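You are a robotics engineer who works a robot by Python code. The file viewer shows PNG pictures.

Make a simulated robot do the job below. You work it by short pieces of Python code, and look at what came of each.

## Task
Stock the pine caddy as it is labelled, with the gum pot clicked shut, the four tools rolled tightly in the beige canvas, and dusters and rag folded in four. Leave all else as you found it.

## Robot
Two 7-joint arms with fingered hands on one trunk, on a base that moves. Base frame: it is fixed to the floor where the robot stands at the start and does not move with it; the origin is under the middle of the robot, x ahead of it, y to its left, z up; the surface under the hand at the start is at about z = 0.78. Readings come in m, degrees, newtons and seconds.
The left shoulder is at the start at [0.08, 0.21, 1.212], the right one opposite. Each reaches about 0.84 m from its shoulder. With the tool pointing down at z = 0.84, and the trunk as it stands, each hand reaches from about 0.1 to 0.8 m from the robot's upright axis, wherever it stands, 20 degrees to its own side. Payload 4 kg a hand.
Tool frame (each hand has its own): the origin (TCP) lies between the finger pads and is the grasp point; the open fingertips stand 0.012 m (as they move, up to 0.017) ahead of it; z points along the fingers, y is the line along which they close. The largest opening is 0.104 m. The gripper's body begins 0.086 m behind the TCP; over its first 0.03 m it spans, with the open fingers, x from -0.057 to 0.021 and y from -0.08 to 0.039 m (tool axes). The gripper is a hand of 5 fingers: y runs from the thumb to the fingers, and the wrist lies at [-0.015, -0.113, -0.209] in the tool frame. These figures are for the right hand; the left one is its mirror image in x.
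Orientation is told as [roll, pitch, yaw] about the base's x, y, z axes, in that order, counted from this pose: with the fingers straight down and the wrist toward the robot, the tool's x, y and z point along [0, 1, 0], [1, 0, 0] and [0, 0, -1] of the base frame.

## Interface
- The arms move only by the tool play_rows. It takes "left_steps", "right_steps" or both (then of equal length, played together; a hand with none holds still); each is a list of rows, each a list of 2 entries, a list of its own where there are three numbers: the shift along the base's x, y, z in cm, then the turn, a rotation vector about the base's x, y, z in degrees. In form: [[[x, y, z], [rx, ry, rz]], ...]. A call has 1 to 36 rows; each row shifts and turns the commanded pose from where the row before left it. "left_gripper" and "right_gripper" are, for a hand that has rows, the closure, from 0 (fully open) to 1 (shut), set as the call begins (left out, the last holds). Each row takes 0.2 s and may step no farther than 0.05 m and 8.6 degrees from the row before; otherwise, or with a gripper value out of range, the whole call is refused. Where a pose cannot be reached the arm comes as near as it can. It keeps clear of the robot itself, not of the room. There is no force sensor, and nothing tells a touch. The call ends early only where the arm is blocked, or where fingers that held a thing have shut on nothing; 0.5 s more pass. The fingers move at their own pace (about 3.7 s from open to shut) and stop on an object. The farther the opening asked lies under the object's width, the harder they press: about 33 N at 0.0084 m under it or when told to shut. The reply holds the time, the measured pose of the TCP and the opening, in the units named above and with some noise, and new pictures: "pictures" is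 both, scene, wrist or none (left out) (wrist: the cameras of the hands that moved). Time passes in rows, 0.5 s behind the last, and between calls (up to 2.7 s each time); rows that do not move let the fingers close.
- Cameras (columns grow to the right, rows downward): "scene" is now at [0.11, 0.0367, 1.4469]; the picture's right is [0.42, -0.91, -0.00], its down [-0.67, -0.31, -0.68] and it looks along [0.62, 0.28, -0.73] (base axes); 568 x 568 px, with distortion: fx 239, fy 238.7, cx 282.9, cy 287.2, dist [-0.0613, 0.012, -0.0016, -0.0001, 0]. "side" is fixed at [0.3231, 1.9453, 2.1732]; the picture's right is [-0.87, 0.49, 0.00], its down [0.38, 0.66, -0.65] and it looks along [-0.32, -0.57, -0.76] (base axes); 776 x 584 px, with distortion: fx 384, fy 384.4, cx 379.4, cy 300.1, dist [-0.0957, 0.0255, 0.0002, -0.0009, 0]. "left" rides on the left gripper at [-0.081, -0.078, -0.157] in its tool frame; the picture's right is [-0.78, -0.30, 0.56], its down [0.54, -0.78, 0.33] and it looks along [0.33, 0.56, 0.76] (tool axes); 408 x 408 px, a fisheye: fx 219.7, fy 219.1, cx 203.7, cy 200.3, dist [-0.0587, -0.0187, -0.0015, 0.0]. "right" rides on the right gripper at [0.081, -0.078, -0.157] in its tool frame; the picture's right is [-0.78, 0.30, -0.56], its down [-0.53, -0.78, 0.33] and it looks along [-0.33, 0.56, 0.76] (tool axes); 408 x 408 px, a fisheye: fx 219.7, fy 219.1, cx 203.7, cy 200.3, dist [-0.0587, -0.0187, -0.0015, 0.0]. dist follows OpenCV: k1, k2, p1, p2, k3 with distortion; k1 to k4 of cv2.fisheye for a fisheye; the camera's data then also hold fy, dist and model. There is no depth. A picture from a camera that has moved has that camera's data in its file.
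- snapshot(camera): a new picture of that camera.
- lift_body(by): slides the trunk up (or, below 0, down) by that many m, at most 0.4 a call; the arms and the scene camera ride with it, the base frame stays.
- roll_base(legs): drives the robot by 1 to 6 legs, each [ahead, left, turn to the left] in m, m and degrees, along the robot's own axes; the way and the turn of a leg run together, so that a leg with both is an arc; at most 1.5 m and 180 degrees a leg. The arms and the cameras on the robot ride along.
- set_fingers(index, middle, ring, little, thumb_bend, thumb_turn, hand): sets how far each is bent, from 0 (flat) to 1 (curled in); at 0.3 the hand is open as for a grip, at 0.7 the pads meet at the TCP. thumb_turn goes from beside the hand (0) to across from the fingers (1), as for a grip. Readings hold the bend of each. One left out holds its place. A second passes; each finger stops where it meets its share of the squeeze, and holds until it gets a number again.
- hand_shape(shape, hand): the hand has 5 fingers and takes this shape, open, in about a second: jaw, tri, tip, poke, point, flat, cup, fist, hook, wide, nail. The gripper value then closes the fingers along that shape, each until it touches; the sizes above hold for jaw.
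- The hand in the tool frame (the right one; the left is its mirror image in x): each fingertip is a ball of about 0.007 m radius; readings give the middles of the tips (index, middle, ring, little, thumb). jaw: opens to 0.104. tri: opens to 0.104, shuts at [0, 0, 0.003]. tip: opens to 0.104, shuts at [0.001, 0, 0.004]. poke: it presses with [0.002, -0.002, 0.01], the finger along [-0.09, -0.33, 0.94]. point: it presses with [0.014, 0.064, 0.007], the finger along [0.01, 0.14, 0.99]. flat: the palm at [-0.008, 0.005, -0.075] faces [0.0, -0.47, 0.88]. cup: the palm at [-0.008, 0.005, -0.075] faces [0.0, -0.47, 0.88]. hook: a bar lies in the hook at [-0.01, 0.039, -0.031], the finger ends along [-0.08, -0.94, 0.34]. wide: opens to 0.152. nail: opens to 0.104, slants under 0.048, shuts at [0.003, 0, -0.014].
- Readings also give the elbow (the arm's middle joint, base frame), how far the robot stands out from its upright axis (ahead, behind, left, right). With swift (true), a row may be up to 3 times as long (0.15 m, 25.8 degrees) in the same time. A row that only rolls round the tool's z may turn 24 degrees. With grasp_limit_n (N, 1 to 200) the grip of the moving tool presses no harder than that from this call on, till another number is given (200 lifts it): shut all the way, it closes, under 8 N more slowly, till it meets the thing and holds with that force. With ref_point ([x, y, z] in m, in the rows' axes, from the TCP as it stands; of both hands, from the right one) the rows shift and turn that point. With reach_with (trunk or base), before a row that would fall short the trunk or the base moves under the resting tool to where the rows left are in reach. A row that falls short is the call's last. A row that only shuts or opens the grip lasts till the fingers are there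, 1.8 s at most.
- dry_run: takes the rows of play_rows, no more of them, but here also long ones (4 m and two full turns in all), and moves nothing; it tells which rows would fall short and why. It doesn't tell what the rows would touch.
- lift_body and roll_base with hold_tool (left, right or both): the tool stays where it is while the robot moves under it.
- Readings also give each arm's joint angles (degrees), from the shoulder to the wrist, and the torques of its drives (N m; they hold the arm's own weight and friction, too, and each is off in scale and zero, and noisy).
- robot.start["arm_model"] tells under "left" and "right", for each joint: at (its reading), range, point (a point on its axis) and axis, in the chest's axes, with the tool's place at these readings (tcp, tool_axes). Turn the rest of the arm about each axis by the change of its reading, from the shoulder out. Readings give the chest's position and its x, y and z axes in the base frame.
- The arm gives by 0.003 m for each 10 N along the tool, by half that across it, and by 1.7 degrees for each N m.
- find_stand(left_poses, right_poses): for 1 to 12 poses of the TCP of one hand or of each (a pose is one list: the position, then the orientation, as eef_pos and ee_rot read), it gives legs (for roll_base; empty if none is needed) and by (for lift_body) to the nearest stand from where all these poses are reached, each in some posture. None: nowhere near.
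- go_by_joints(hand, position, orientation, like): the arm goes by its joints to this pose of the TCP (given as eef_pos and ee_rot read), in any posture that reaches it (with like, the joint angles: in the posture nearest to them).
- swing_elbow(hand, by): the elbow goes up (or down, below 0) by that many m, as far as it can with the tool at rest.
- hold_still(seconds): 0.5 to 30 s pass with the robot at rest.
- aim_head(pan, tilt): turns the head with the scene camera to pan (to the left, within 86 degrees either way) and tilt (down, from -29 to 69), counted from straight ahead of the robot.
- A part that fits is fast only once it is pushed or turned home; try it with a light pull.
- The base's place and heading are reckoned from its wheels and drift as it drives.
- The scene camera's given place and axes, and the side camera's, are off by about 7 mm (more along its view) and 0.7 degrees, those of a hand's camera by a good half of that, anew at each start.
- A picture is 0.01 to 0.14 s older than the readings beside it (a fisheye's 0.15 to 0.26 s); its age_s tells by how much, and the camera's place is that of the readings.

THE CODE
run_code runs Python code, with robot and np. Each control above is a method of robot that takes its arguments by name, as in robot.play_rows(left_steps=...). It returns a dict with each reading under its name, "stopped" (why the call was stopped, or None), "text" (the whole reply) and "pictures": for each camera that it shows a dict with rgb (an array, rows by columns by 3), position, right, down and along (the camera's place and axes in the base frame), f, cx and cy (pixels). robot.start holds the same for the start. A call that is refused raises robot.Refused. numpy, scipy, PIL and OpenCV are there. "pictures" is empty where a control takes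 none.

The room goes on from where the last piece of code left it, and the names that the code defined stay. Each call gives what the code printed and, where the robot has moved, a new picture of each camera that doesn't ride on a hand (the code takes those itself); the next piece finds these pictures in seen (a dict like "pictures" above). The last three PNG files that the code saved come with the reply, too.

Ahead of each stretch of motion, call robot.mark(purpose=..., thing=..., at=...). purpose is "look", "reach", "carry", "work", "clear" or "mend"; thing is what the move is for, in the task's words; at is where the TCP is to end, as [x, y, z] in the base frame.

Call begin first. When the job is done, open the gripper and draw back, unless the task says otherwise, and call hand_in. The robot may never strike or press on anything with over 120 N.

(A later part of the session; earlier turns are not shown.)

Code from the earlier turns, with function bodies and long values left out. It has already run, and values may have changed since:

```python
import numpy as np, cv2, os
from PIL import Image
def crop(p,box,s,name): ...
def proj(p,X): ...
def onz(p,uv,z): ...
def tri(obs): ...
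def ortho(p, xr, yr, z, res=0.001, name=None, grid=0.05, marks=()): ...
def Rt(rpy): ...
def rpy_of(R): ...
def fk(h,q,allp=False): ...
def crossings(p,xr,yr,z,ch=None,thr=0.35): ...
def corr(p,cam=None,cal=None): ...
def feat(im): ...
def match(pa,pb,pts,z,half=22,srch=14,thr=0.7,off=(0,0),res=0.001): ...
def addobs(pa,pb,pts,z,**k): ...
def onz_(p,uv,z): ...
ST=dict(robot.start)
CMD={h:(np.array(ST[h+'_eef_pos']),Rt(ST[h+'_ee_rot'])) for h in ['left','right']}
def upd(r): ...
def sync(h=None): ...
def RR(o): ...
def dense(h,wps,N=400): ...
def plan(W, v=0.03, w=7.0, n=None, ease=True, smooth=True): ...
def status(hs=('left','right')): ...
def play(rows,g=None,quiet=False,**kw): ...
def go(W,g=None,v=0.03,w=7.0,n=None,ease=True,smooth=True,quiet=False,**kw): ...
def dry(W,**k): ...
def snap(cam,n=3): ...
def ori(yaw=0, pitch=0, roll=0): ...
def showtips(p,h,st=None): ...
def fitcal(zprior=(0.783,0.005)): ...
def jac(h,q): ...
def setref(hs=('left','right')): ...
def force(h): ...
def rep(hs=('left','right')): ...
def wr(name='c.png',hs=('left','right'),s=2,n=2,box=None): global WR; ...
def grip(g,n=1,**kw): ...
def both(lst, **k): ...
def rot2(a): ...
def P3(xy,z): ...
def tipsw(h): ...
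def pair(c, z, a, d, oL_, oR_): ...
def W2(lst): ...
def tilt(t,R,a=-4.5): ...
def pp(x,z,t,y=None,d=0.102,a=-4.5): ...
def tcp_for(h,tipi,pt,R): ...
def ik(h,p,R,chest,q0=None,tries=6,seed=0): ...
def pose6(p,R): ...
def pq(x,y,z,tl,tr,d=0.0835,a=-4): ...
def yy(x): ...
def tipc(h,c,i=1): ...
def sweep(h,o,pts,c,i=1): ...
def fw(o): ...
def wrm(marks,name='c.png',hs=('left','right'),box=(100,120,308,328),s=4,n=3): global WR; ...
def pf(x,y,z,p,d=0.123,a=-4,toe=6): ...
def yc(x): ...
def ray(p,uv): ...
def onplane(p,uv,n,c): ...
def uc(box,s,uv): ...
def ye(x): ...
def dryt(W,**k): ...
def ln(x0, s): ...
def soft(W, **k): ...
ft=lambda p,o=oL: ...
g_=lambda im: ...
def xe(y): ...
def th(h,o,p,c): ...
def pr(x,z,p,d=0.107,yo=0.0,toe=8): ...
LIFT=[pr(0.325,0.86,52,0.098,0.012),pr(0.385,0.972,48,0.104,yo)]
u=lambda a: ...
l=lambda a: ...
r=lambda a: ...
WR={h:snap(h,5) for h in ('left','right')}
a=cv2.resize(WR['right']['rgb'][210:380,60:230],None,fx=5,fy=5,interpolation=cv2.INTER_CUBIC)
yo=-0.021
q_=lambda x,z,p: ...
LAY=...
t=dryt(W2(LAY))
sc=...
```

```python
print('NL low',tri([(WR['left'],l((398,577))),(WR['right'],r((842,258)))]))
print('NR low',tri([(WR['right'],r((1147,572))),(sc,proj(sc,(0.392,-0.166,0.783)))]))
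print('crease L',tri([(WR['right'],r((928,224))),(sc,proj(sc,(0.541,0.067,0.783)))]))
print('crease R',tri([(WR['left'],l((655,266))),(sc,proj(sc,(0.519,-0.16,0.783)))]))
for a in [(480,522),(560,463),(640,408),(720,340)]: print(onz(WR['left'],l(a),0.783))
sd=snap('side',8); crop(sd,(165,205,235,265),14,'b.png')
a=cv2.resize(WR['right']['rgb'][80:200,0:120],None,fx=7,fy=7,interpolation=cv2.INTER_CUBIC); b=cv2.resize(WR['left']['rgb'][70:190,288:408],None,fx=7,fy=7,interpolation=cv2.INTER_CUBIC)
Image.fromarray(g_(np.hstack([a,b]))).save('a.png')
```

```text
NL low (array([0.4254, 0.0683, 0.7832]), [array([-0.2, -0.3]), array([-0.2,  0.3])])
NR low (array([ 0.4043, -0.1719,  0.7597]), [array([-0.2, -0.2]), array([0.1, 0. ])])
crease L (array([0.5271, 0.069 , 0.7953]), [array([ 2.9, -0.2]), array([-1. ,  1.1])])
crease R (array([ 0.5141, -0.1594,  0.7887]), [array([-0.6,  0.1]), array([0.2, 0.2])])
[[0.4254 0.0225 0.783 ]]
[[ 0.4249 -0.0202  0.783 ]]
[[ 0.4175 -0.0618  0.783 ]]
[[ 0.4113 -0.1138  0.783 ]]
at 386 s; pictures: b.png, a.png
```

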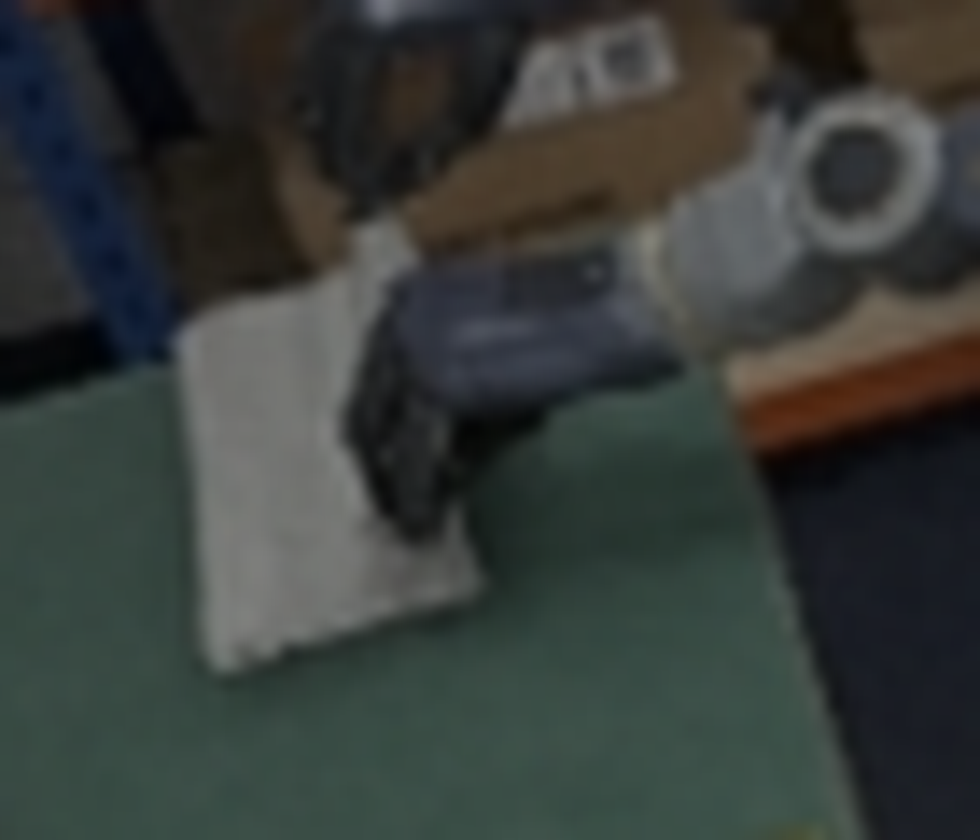

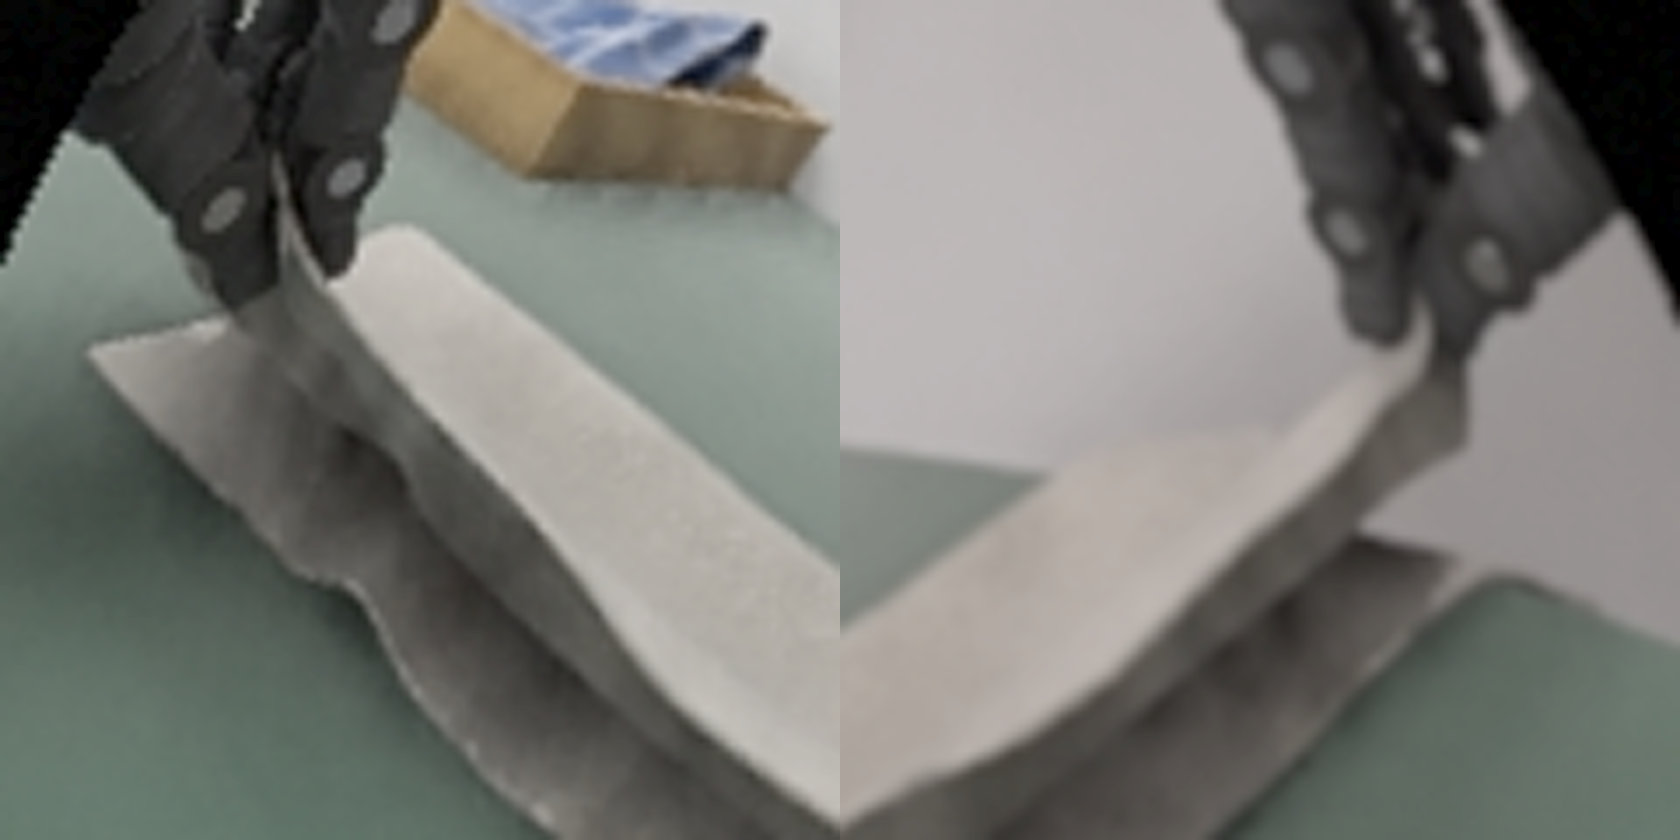

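```python
F2=[q_(0.478,0.858,42),q_(0.520,0.885,45),q_(0.508,0.868,44),q_(0.472,0.832,40),q_(0.441,0.805,35)]
# the lower edge lies about one degree more skewed than the pair
(l_,r_)=F2[-1]; F2[-1]=((l_[0]+[0.002,0,0],l_[1]),(r_[0]+[-0.003,0,0],r_[1]))
t=dryt(W2(F2)); print(t)
if t.startswith('every'):
    go(W2(F2),v=0.018)
    wr('c.png',n=4)
    sc=snap('scene',4); ortho(sc,(0.30,0.60),(-0.24,0.16),0.783,res=0.0004,name='a.png',grid=0.02)
```

```text
every row is in reach
left pos [0.4506, 0.0351, 0.8057] rot [0.2, -35.0, -12.6] gap 0.0 err mm [ 0.3 -0.7  0.7] q [-43.5, -4.8, 14.8, 90.7, -45.6, -20.9, 49.6] tq [1.48, 3.36, 1.8, 6.82, -0.59, 0.27, -0.14]
right pos [0.4307, -0.1726, 0.8063] rot [-0.2, -35.1, 4.4] gap 0.0 err mm [-0.   0.1  1.3] q [-34.3, -17.8, 23.6, 99.2, -24.7, -12.7, 33.1] tq [1.02, 0.48, 2.79, 6.09, -0.35, 0.63, -0.25]
at 390 s; pictures: scene, side, c.png, a.png
```

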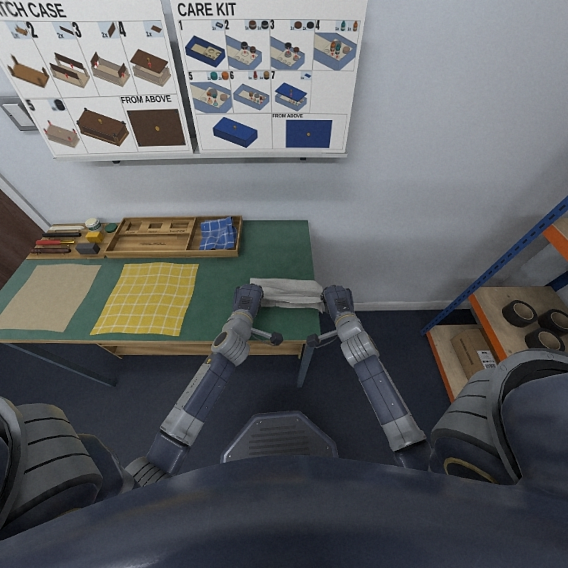

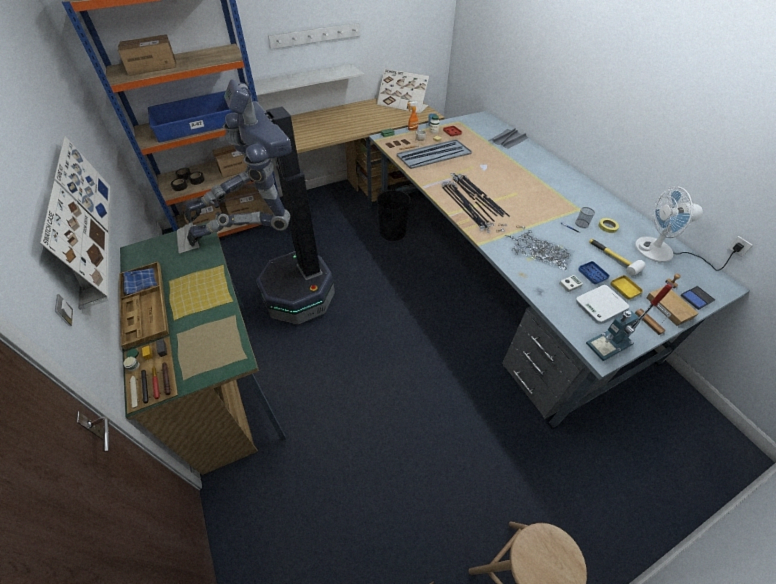

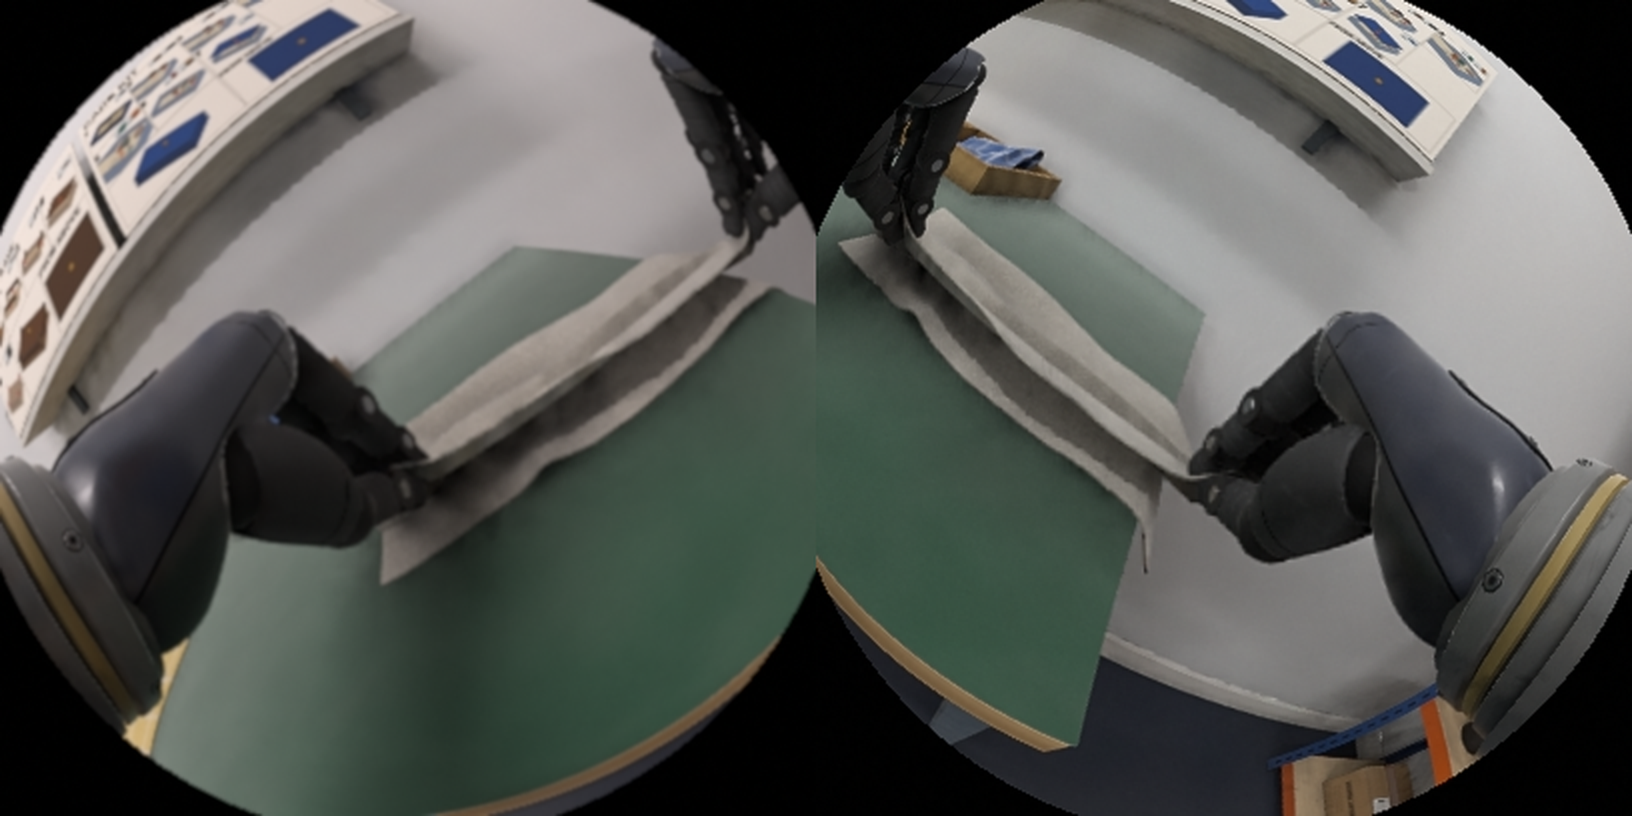

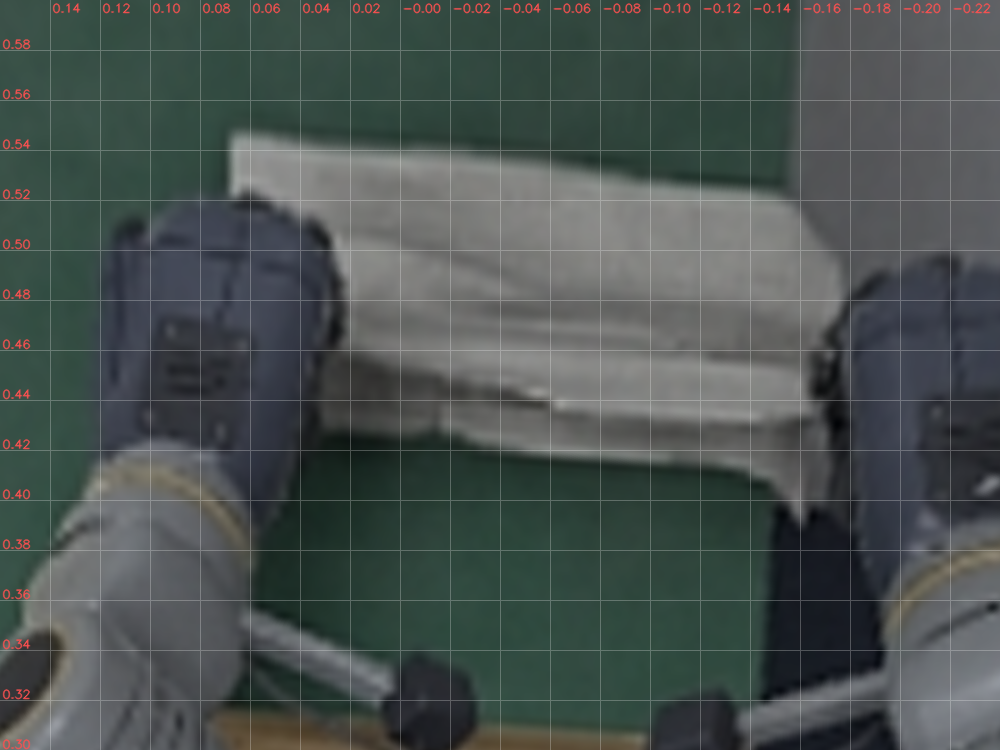

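```python
pL,oL=CMD['left']; pR,oR=CMD['right']
W3={'left':[(pL+[-0.04,0.006,0.008],oL),(pL+[-0.085,0.07,0.07],oL),((0.27,0.30,0.99),ori(-5,30))],
    'right':[(pR+[-0.04,-0.003,0.006],oR),((0.335,-0.225,0.84),ori(22,42)),((0.272,-0.315,0.885),ori(75,50))]}
t=dryt(W3); print(t)
if t.startswith('every'):
    robot.mark(purpose='clear',thing='rag',at=[0.272,-0.315,0.885])
    grip({'left':0.76,'right':0.76})
    go(W3,v=0.03,quiet=True)
    robot.mark(purpose='reach',thing='rag',at=[0.47,-0.165,0.785])
    upd(robot.roll_base(legs=[[0.184,0.076,0]])); print(ST['robot x, y, heading'])
    upd(robot.lift_body(by=-0.08)); sync(); status()
    sc=snap('scene',4); ortho(sc,(0.30,0.60),(-0.24,0.16),0.783,res=0.0004,name='a.png',grid=0.02)
    wr('c.png',hs=('right',),s=3,n=4)
```

```text
every row is in reach
[0.1229, 0.0811, 0.4]
left pos [0.4534, 0.379, 0.9125] rot [0.2, -29.8, -4.9] gap 0.0266 err mm [0. 0. 0.] q [-31.7, -66.6, 59.4, 141.2, 66.1, -24.9, -15.3] tq [0.32, -5.55, 2.37, 4.1, 0.15, 1.34, -0.06]
right pos [0.4571, -0.2372, 0.8066] rot [-0.2, -50.0, 75.3] gap 0.0259 err mm [0. 0. 0.] q [-80.9, -56.4, 76.1, 66.2, -33.5, 95.4, 65.4] tq [0.66, -9.97, 3.82, 2.79, 1.13, 0.42, -0.13]
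at 399 s; pictures: scene, side, a.png, c.png
```

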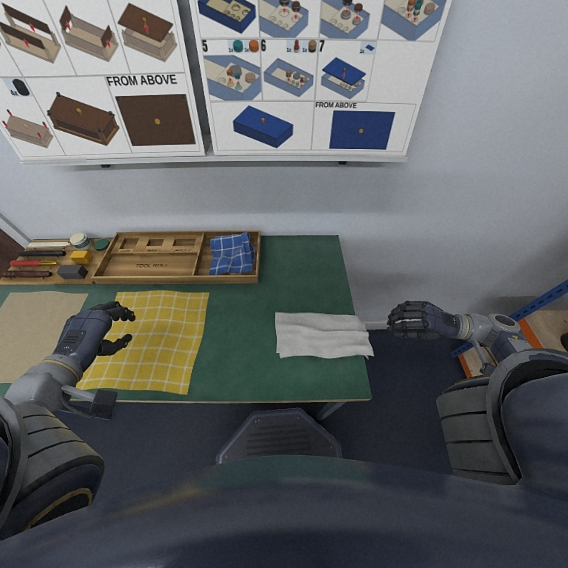

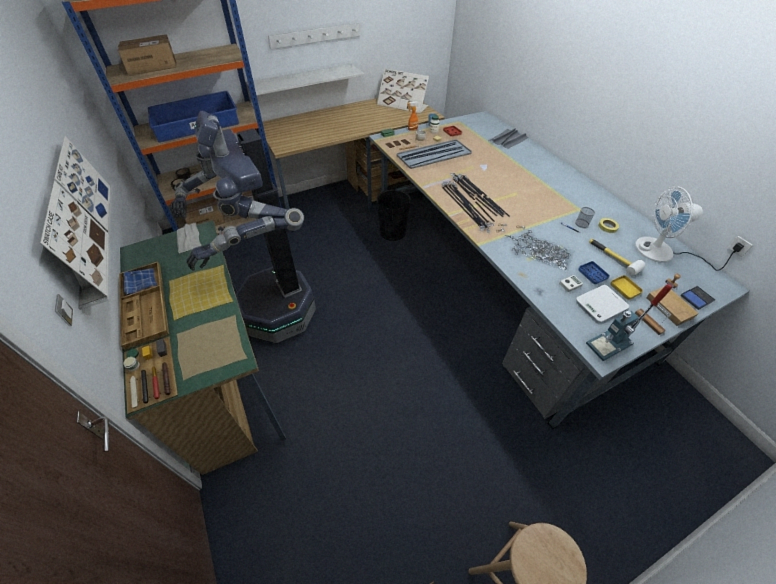

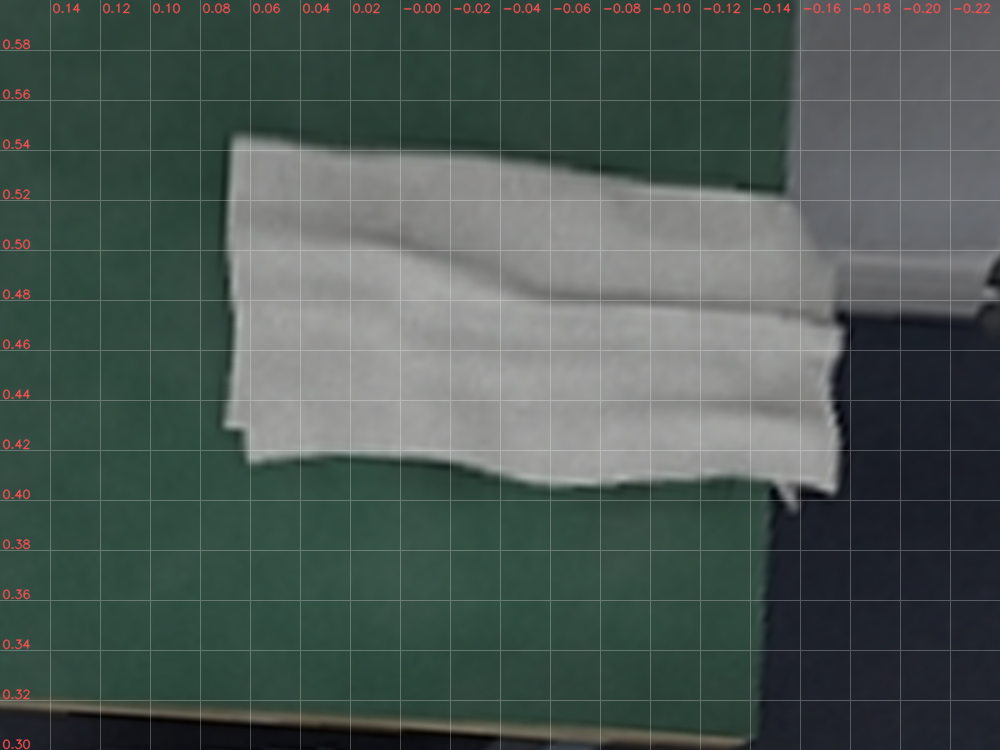

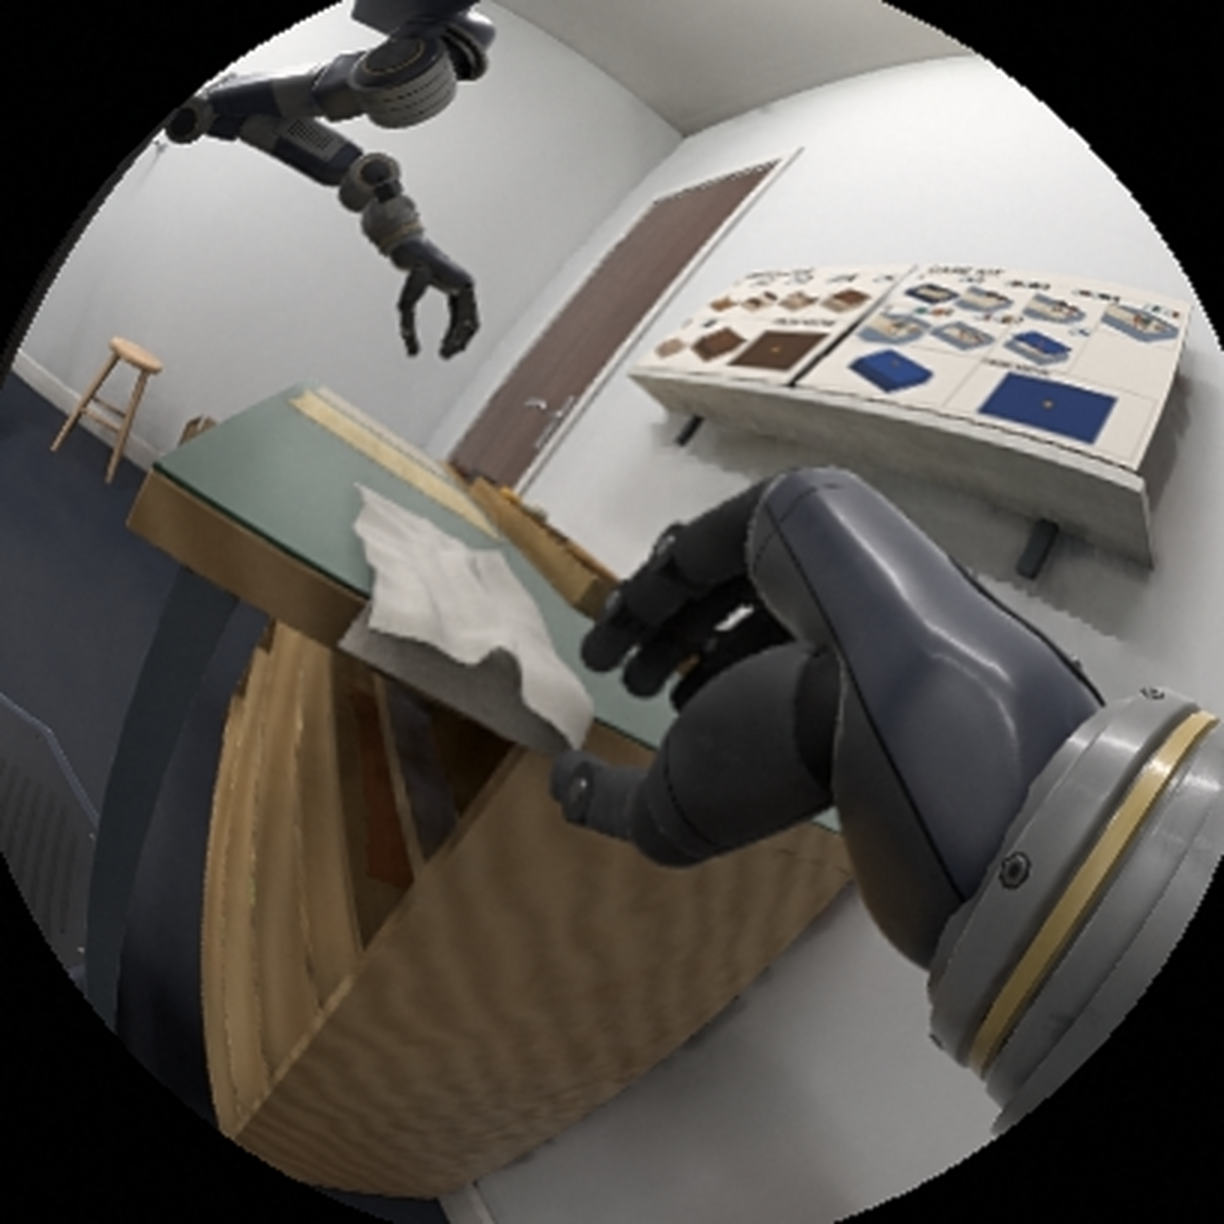

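```python
o=ori(86,57); x0=0.463; y0=ye(x0)-0.001
S1=[th('right',o,p,0.35) for p in [(x0-0.002,y0-0.06,0.742),(x0,y0-0.025,0.735),(x0,y0+0.001,0.736),(x0,y0-0.003,0.744),(x0,y0-0.0095,0.755),(x0,y0-0.0105,0.770)]]
t=dryt({'right':S1}); print(t)
if t.startswith('every'):
    go({'right':S1},g={'right':0.35},v=0.011)
    wrm([tipsw('right')[4]],hs=('right',),box=(90,150,270,310),s=6)
    sc=snap('scene',3); crop(sc,(325,290,425,380),10,'a.png')
```

```text
every row is in reach
right pos [0.4645, -0.1419, 0.8059] rot [0.5, -57.1, 85.3] gap 0.068 err mm [ 0.1  0.4 -0.4] q [-89.5, -50.0, 73.8, 69.2, -32.7, 93.8, 65.1] tq [0.07, -9.14, 3.64, 3.66, 1.31, 0.51, -0.04]
at 403 s; pictures: scene, side, c.png, a.png
```

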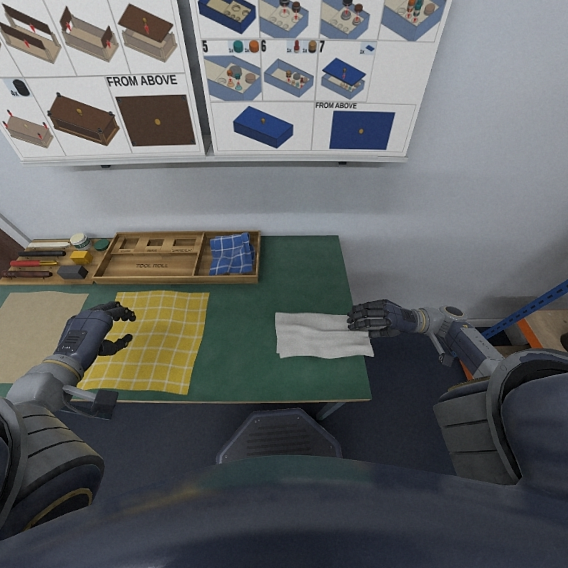

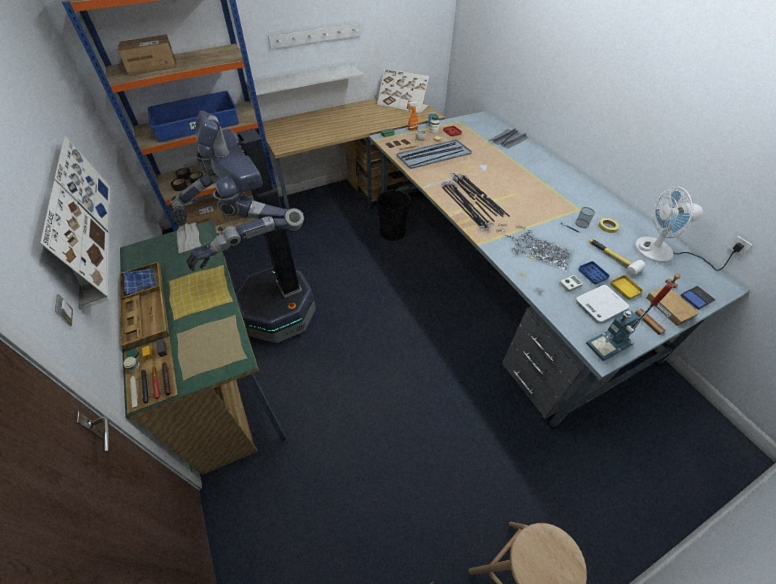

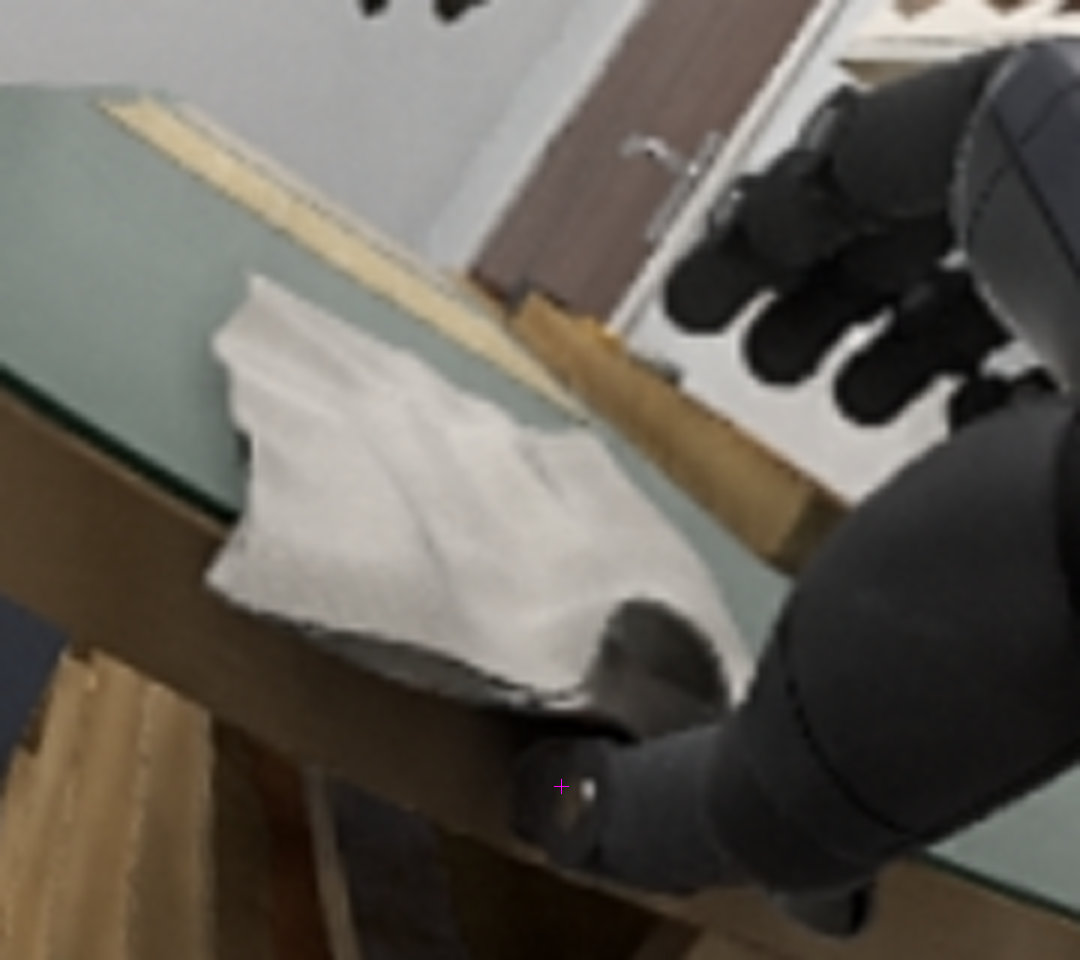

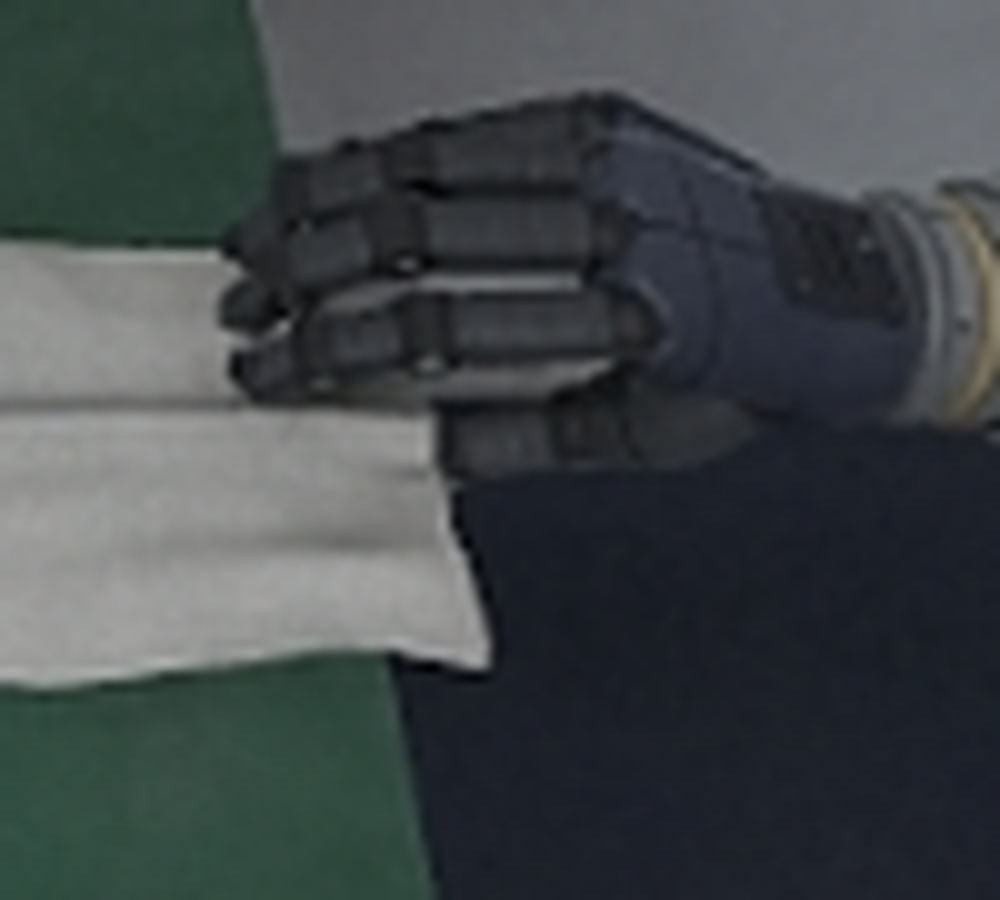

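```python
go({'right':[th('right',o,(x0-0.002,y0-0.0105,0.783),0.35)]},n=2,quiet=True)
def shut(hs,tries=3):
    for i in range(tries):
        try: grip({h:1.0 for h in hs})
        except RuntimeError: pass
        d=[np.array(ST[h+'_fingertips'])[:2,1].mean()-ST[h+'_fingertips'][4][1] for h in hs]
        print('tip gap',np.round(d,4))
        if max(d)<0.0175: break
shut(['right'])
wrm([tipsw('right')[4]],hs=('right',),box=(90,150,270,310),s=6)
sc=snap('scene',3); crop(sc,(325,290,425,380),10,'a.png')
```

```text
tip gap [0.0094]
at 408 s; pictures: scene, side, c.png, a.png
```

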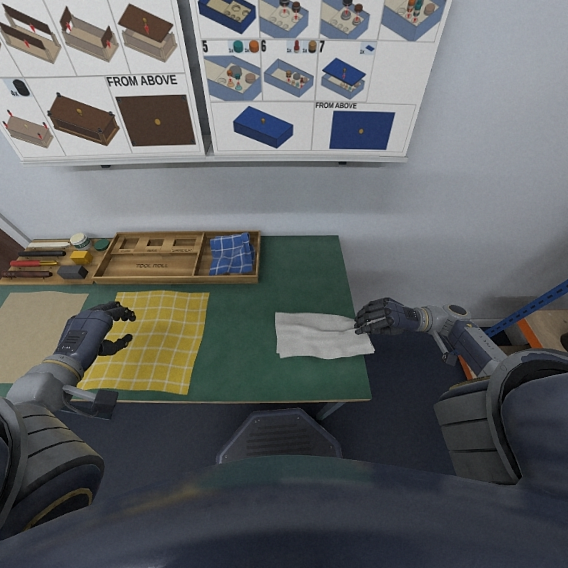

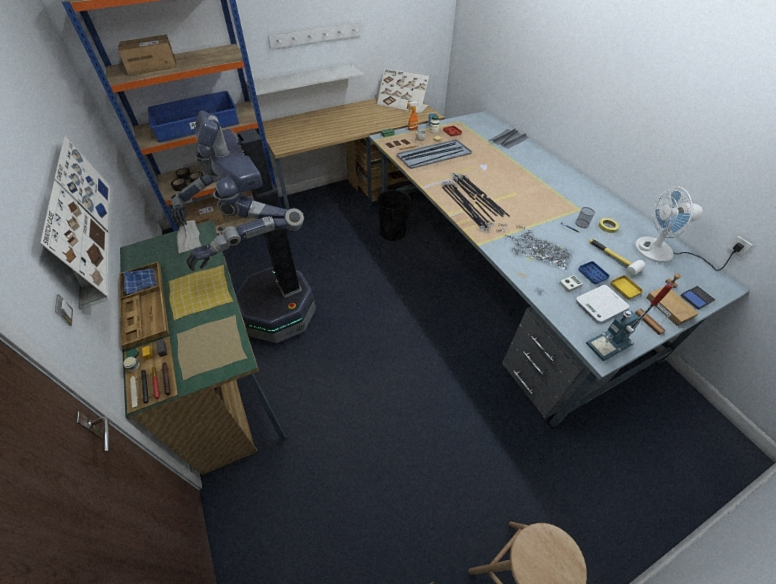

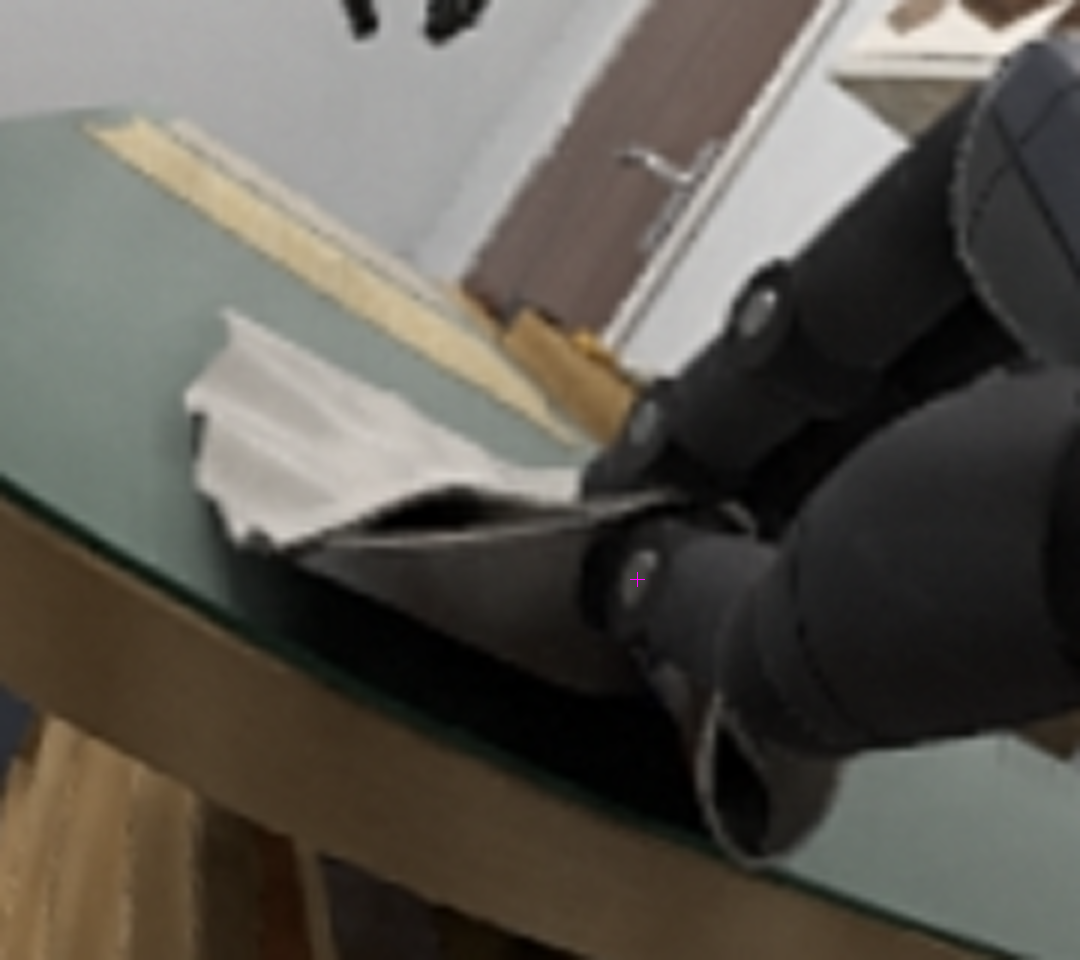

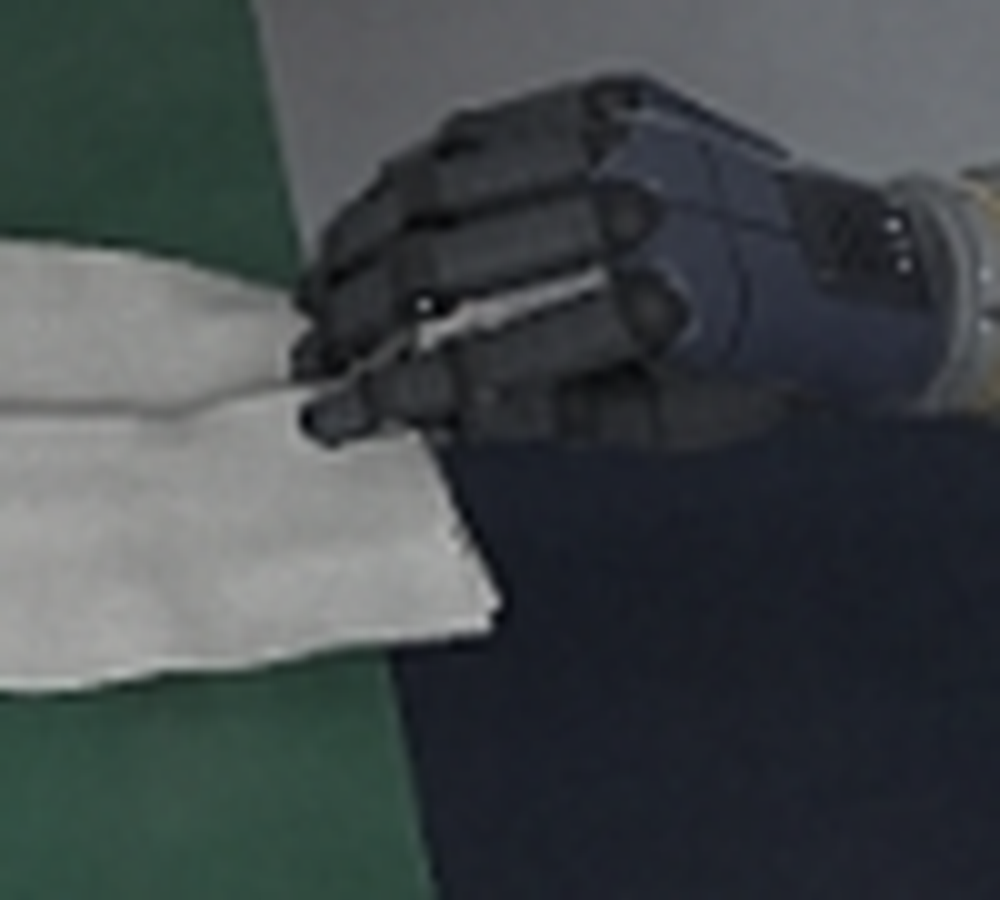

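```python
DR=[(P3(ln(0.464,-0.05),0.826),ori(86,50)),(P3(ln(0.465,-0.118),0.835),ori(86,42))]
F=[(P3(ln(0.465,-0.128),0.84),ori(86,38)),(P3(ln(0.465,-0.098),0.872),ori(86,24)),(P3(ln(0.466,-0.04),0.89),ori(86,4)),(P3(ln(0.467,0.015),0.875),ori(85,-15)),(P3(ln(0.468,0.052),0.842),ori(85,-30)),(P3(ln(0.468,0.068),0.816),ori(85,-37))]
print(dryt({'right':DR})); print(dryt({'right':DR+F}))
```

```text
every row is in reach
right hand would fall short: row 11, 12, 13 (row 11: joint 1, 2 at its end (1 is at the shoulder); short by 0.025 m and 8.0 degrees; another posture of the arm reaches the last pose; with reach_with the robot looks for a place from which the rows are in reach)
at 408 s; pictures: scene, side
```

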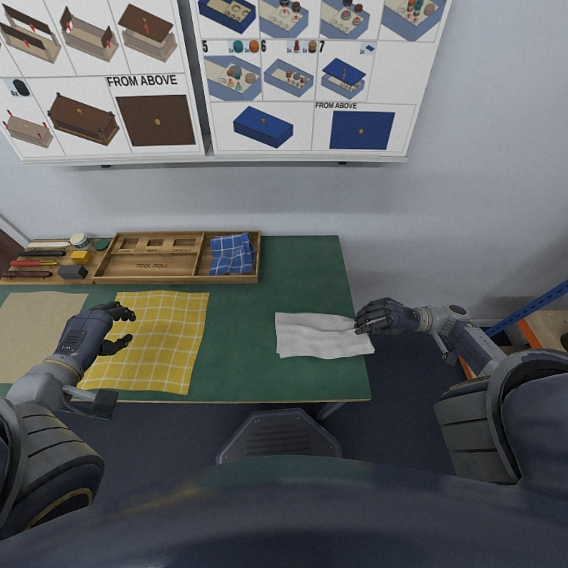

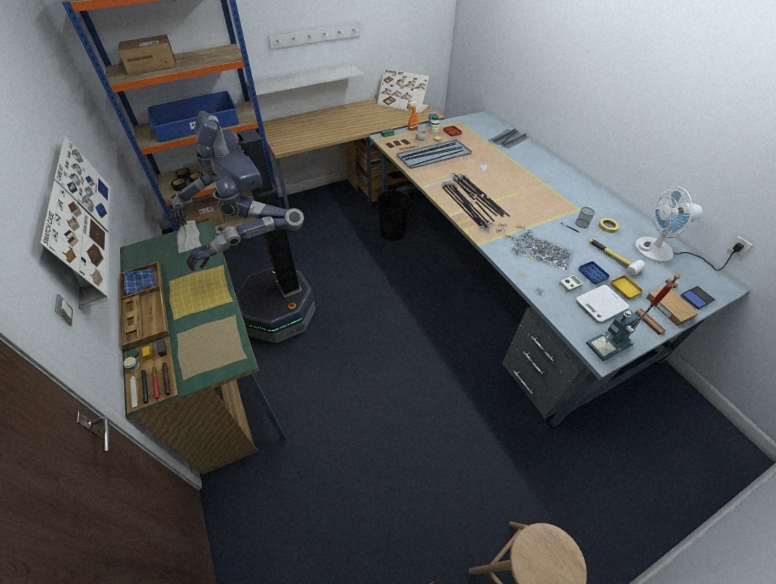

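```python
def FF(yaw,pe,pm=(24,4,-15,-30)):
    k=pe/-37.
    return [(P3(ln(0.465,-0.128),0.84),ori(86,38)),(P3(ln(0.465,-0.098),0.872),ori(86,pm[0])),(P3(ln(0.466,-0.04),0.89),ori((86+yaw)/2,pm[1])),(P3(ln(0.467,0.015),0.875),ori(yaw,pm[2]*k)),(P3(ln(0.468,0.052),0.842),ori(yaw,pm[3]*k)),(P3(ln(0.468,0.068),0.816),ori(yaw,pe))]
for yaw,pe,pm in [(85,-25,(24,4,-15,-30)),(85,-37,(35,25,5,-20)),(75,-37,(24,4,-15,-30)),(92,-37,(24,4,-15,-30)),(85,-15,(30,15,-5,-25))]:
    print(yaw,pe,pm,dryt({'right':DR+FF(yaw,pe,pm)})[:260])
for cz in (1.13,1.17,1.21,1.25):
    q=ST['right_joint angles']; out=[]
    for p,R in DR+F:
        e,q=ik('right',p,R,(0.123,0.08,cz),q0=q,tries=1); out.append(e)
    print(cz,out,q)
```

```text
85 -25 (24, 4, -15, -30) right hand would fall short: row 11, 12 (row 11: joint 1, 2 at its end (1 is at the shoulder); short by 0.033 m and 7.0 degrees; another posture of the arm reaches the last pose; with reach_with the robot looks for a place from which the rows are in reach)
85 -37 (35, 25, 5, -20) right hand would fall short: row 11, 12, 13, 14 (row 11: joint 1, 2 at its end (1 is at the shoulder); short by 0.011 m and 6.0 degrees; another posture of the arm reaches the last pose; with reach_with the robot looks for a place from which the rows are in re
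75 -37 (24, 4, -15, -30) right hand would fall short: row 11, 12, 13 (row 11: joint 1, 2 at its end (1 is at the shoulder); short by 0.02 m and 7.0 degrees; another posture of the arm reaches the last pose; with reach_with the robot looks for a place from which the rows are in reach)
92 -37 (24, 4, -15, -30) right hand would fall short: row 10, 11, 12, 13 (row 10: joint 1, 2 at its end (1 is at the shoulder); short by 0.006 m and 2.0 degrees; another posture of the arm reaches the last pose; with reach_with the robot looks for a place from which the rows are in re
85 -15 (30, 15, -5, -25) right hand would fall short: row 10, 11 (row 10: joint 1, 2 at its end (1 is at the shoulder); short by 0.004 m and 1.0 degrees; another posture of the arm reaches the last pose; with reach_with the robot looks for a place from which the rows are in reach)
1.13 [np.float64(0.0), np.float64(0.0), np.float64(0.0), np.float64(0.0), np.float64(0.0), np.float64(1.48), np.float64(5.8), np.float64(6.6)] [-105.  -14.   88.  126. -162.  111.  121.]
1.17 [np.float64(0.0), np.float64(0.0), np.float64(0.0), np.float64(0.0), np.float64(0.0), np.float64(0.74), np.float64(4.55), np.float64(5.05)] [-105.  -15.   86.  120. -162.  107.  122.]
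1.21 [np.float64(0.0), np.float64(0.0), np.float64(0.0), np.float64(0.0), np.float64(0.0), np.float64(0.1), np.float64(3.18), np.float64(3.83)] [-105.  -16.   83.  113. -162.  102.  123.]
1.25 [np.float64(0.0), np.float64(0.0), np.float64(0.0), np.float64(0.0), np.float64(0.0), np.float64(0.0), np.float64(2.0), np.float64(2.96)] [-105.  -16.   81.  106. -162.   97.  123.]
at 408 s; pictures: scene, side
```

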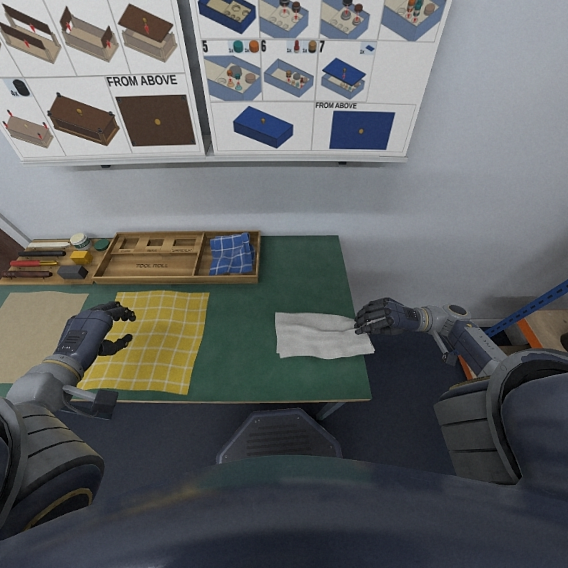

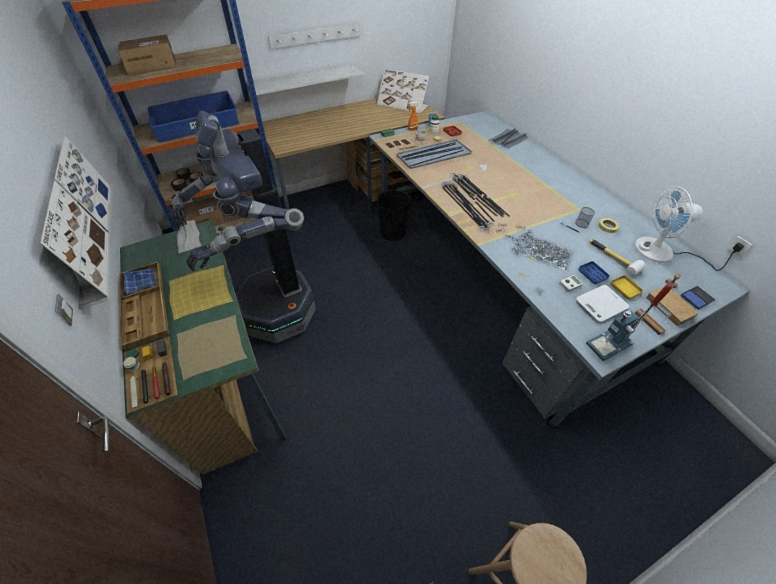

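```python
def seq(y1,y2,y3,y4,p1=52,p2=45):
    return [(P3(ln(0.464,-0.04),0.826),ori(y1,p1)),(P3(ln(0.465,-0.128),0.838),ori(y2,p2)),(P3(ln(0.465,-0.098),0.872),ori(y3,26)),(P3(ln(0.466,-0.04),0.89),ori(y4,4)),(P3(ln(0.467,0.015),0.875),ori(85,-15)),(P3(ln(0.468,0.052),0.842),ori(85,-30)),(P3(ln(0.468,0.068),0.816),ori(85,-37))]
for v in [(65,50,55,70),(60,40,45,65),(55,86,86,86),(40,70,80,85),(70,60,60,65),(50,30,40,60),(45,45,65,80)]:
    print(v,dryt({'right':seq(*v)})[:170])
```

```text
(65, 50, 55, 70) right hand would fall short: row 15, 16, 17, 18 (row 15: joint 1, 2 at its end (1 is at the shoulder); short by 0.006 m and 2.0 degrees; another posture of the arm reache
(60, 40, 45, 65) right hand would fall short: row 17, 18, 19 (row 17: joint 1, 2 at its end (1 is at the shoulder); short by 0.021 m and 7.0 degrees; another posture of the arm reaches th
(55, 86, 86, 86) right hand would fall short: row 16, 17, 18, 19 (row 16: joint 1, 2 at its end (1 is at the shoulder); short by 0.004 m and 1.0 degrees; another posture of the arm reache
(40, 70, 80, 85) right hand would fall short: row 18, 19, 20, 21 (row 18: joint 1, 2 at its end (1 is at the shoulder); short by 0.003 m and 1.0 degrees; another posture of the arm reache
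(70, 60, 60, 65) right hand would fall short: row 14, 15, 16 (row 14: joint 1, 2 at its end (1 is at the shoulder); short by 0.021 m and 7.0 degrees; another posture of the arm reaches th
(50, 30, 40, 60) right hand would fall short: row 19, 20, 21 (row 19: joint 1, 2 at its end (1 is at the shoulder); short by 0.021 m and 7.0 degrees; another posture of the arm reaches th
(45, 45, 65, 80) right hand would fall short: row 19, 20, 21, 22 (row 19: joint 1, 2 at its end (1 is at the shoulder); short by 0.009 m and 3.0 degrees; another posture of the arm reache
at 408 s; pictures: scene, side
```

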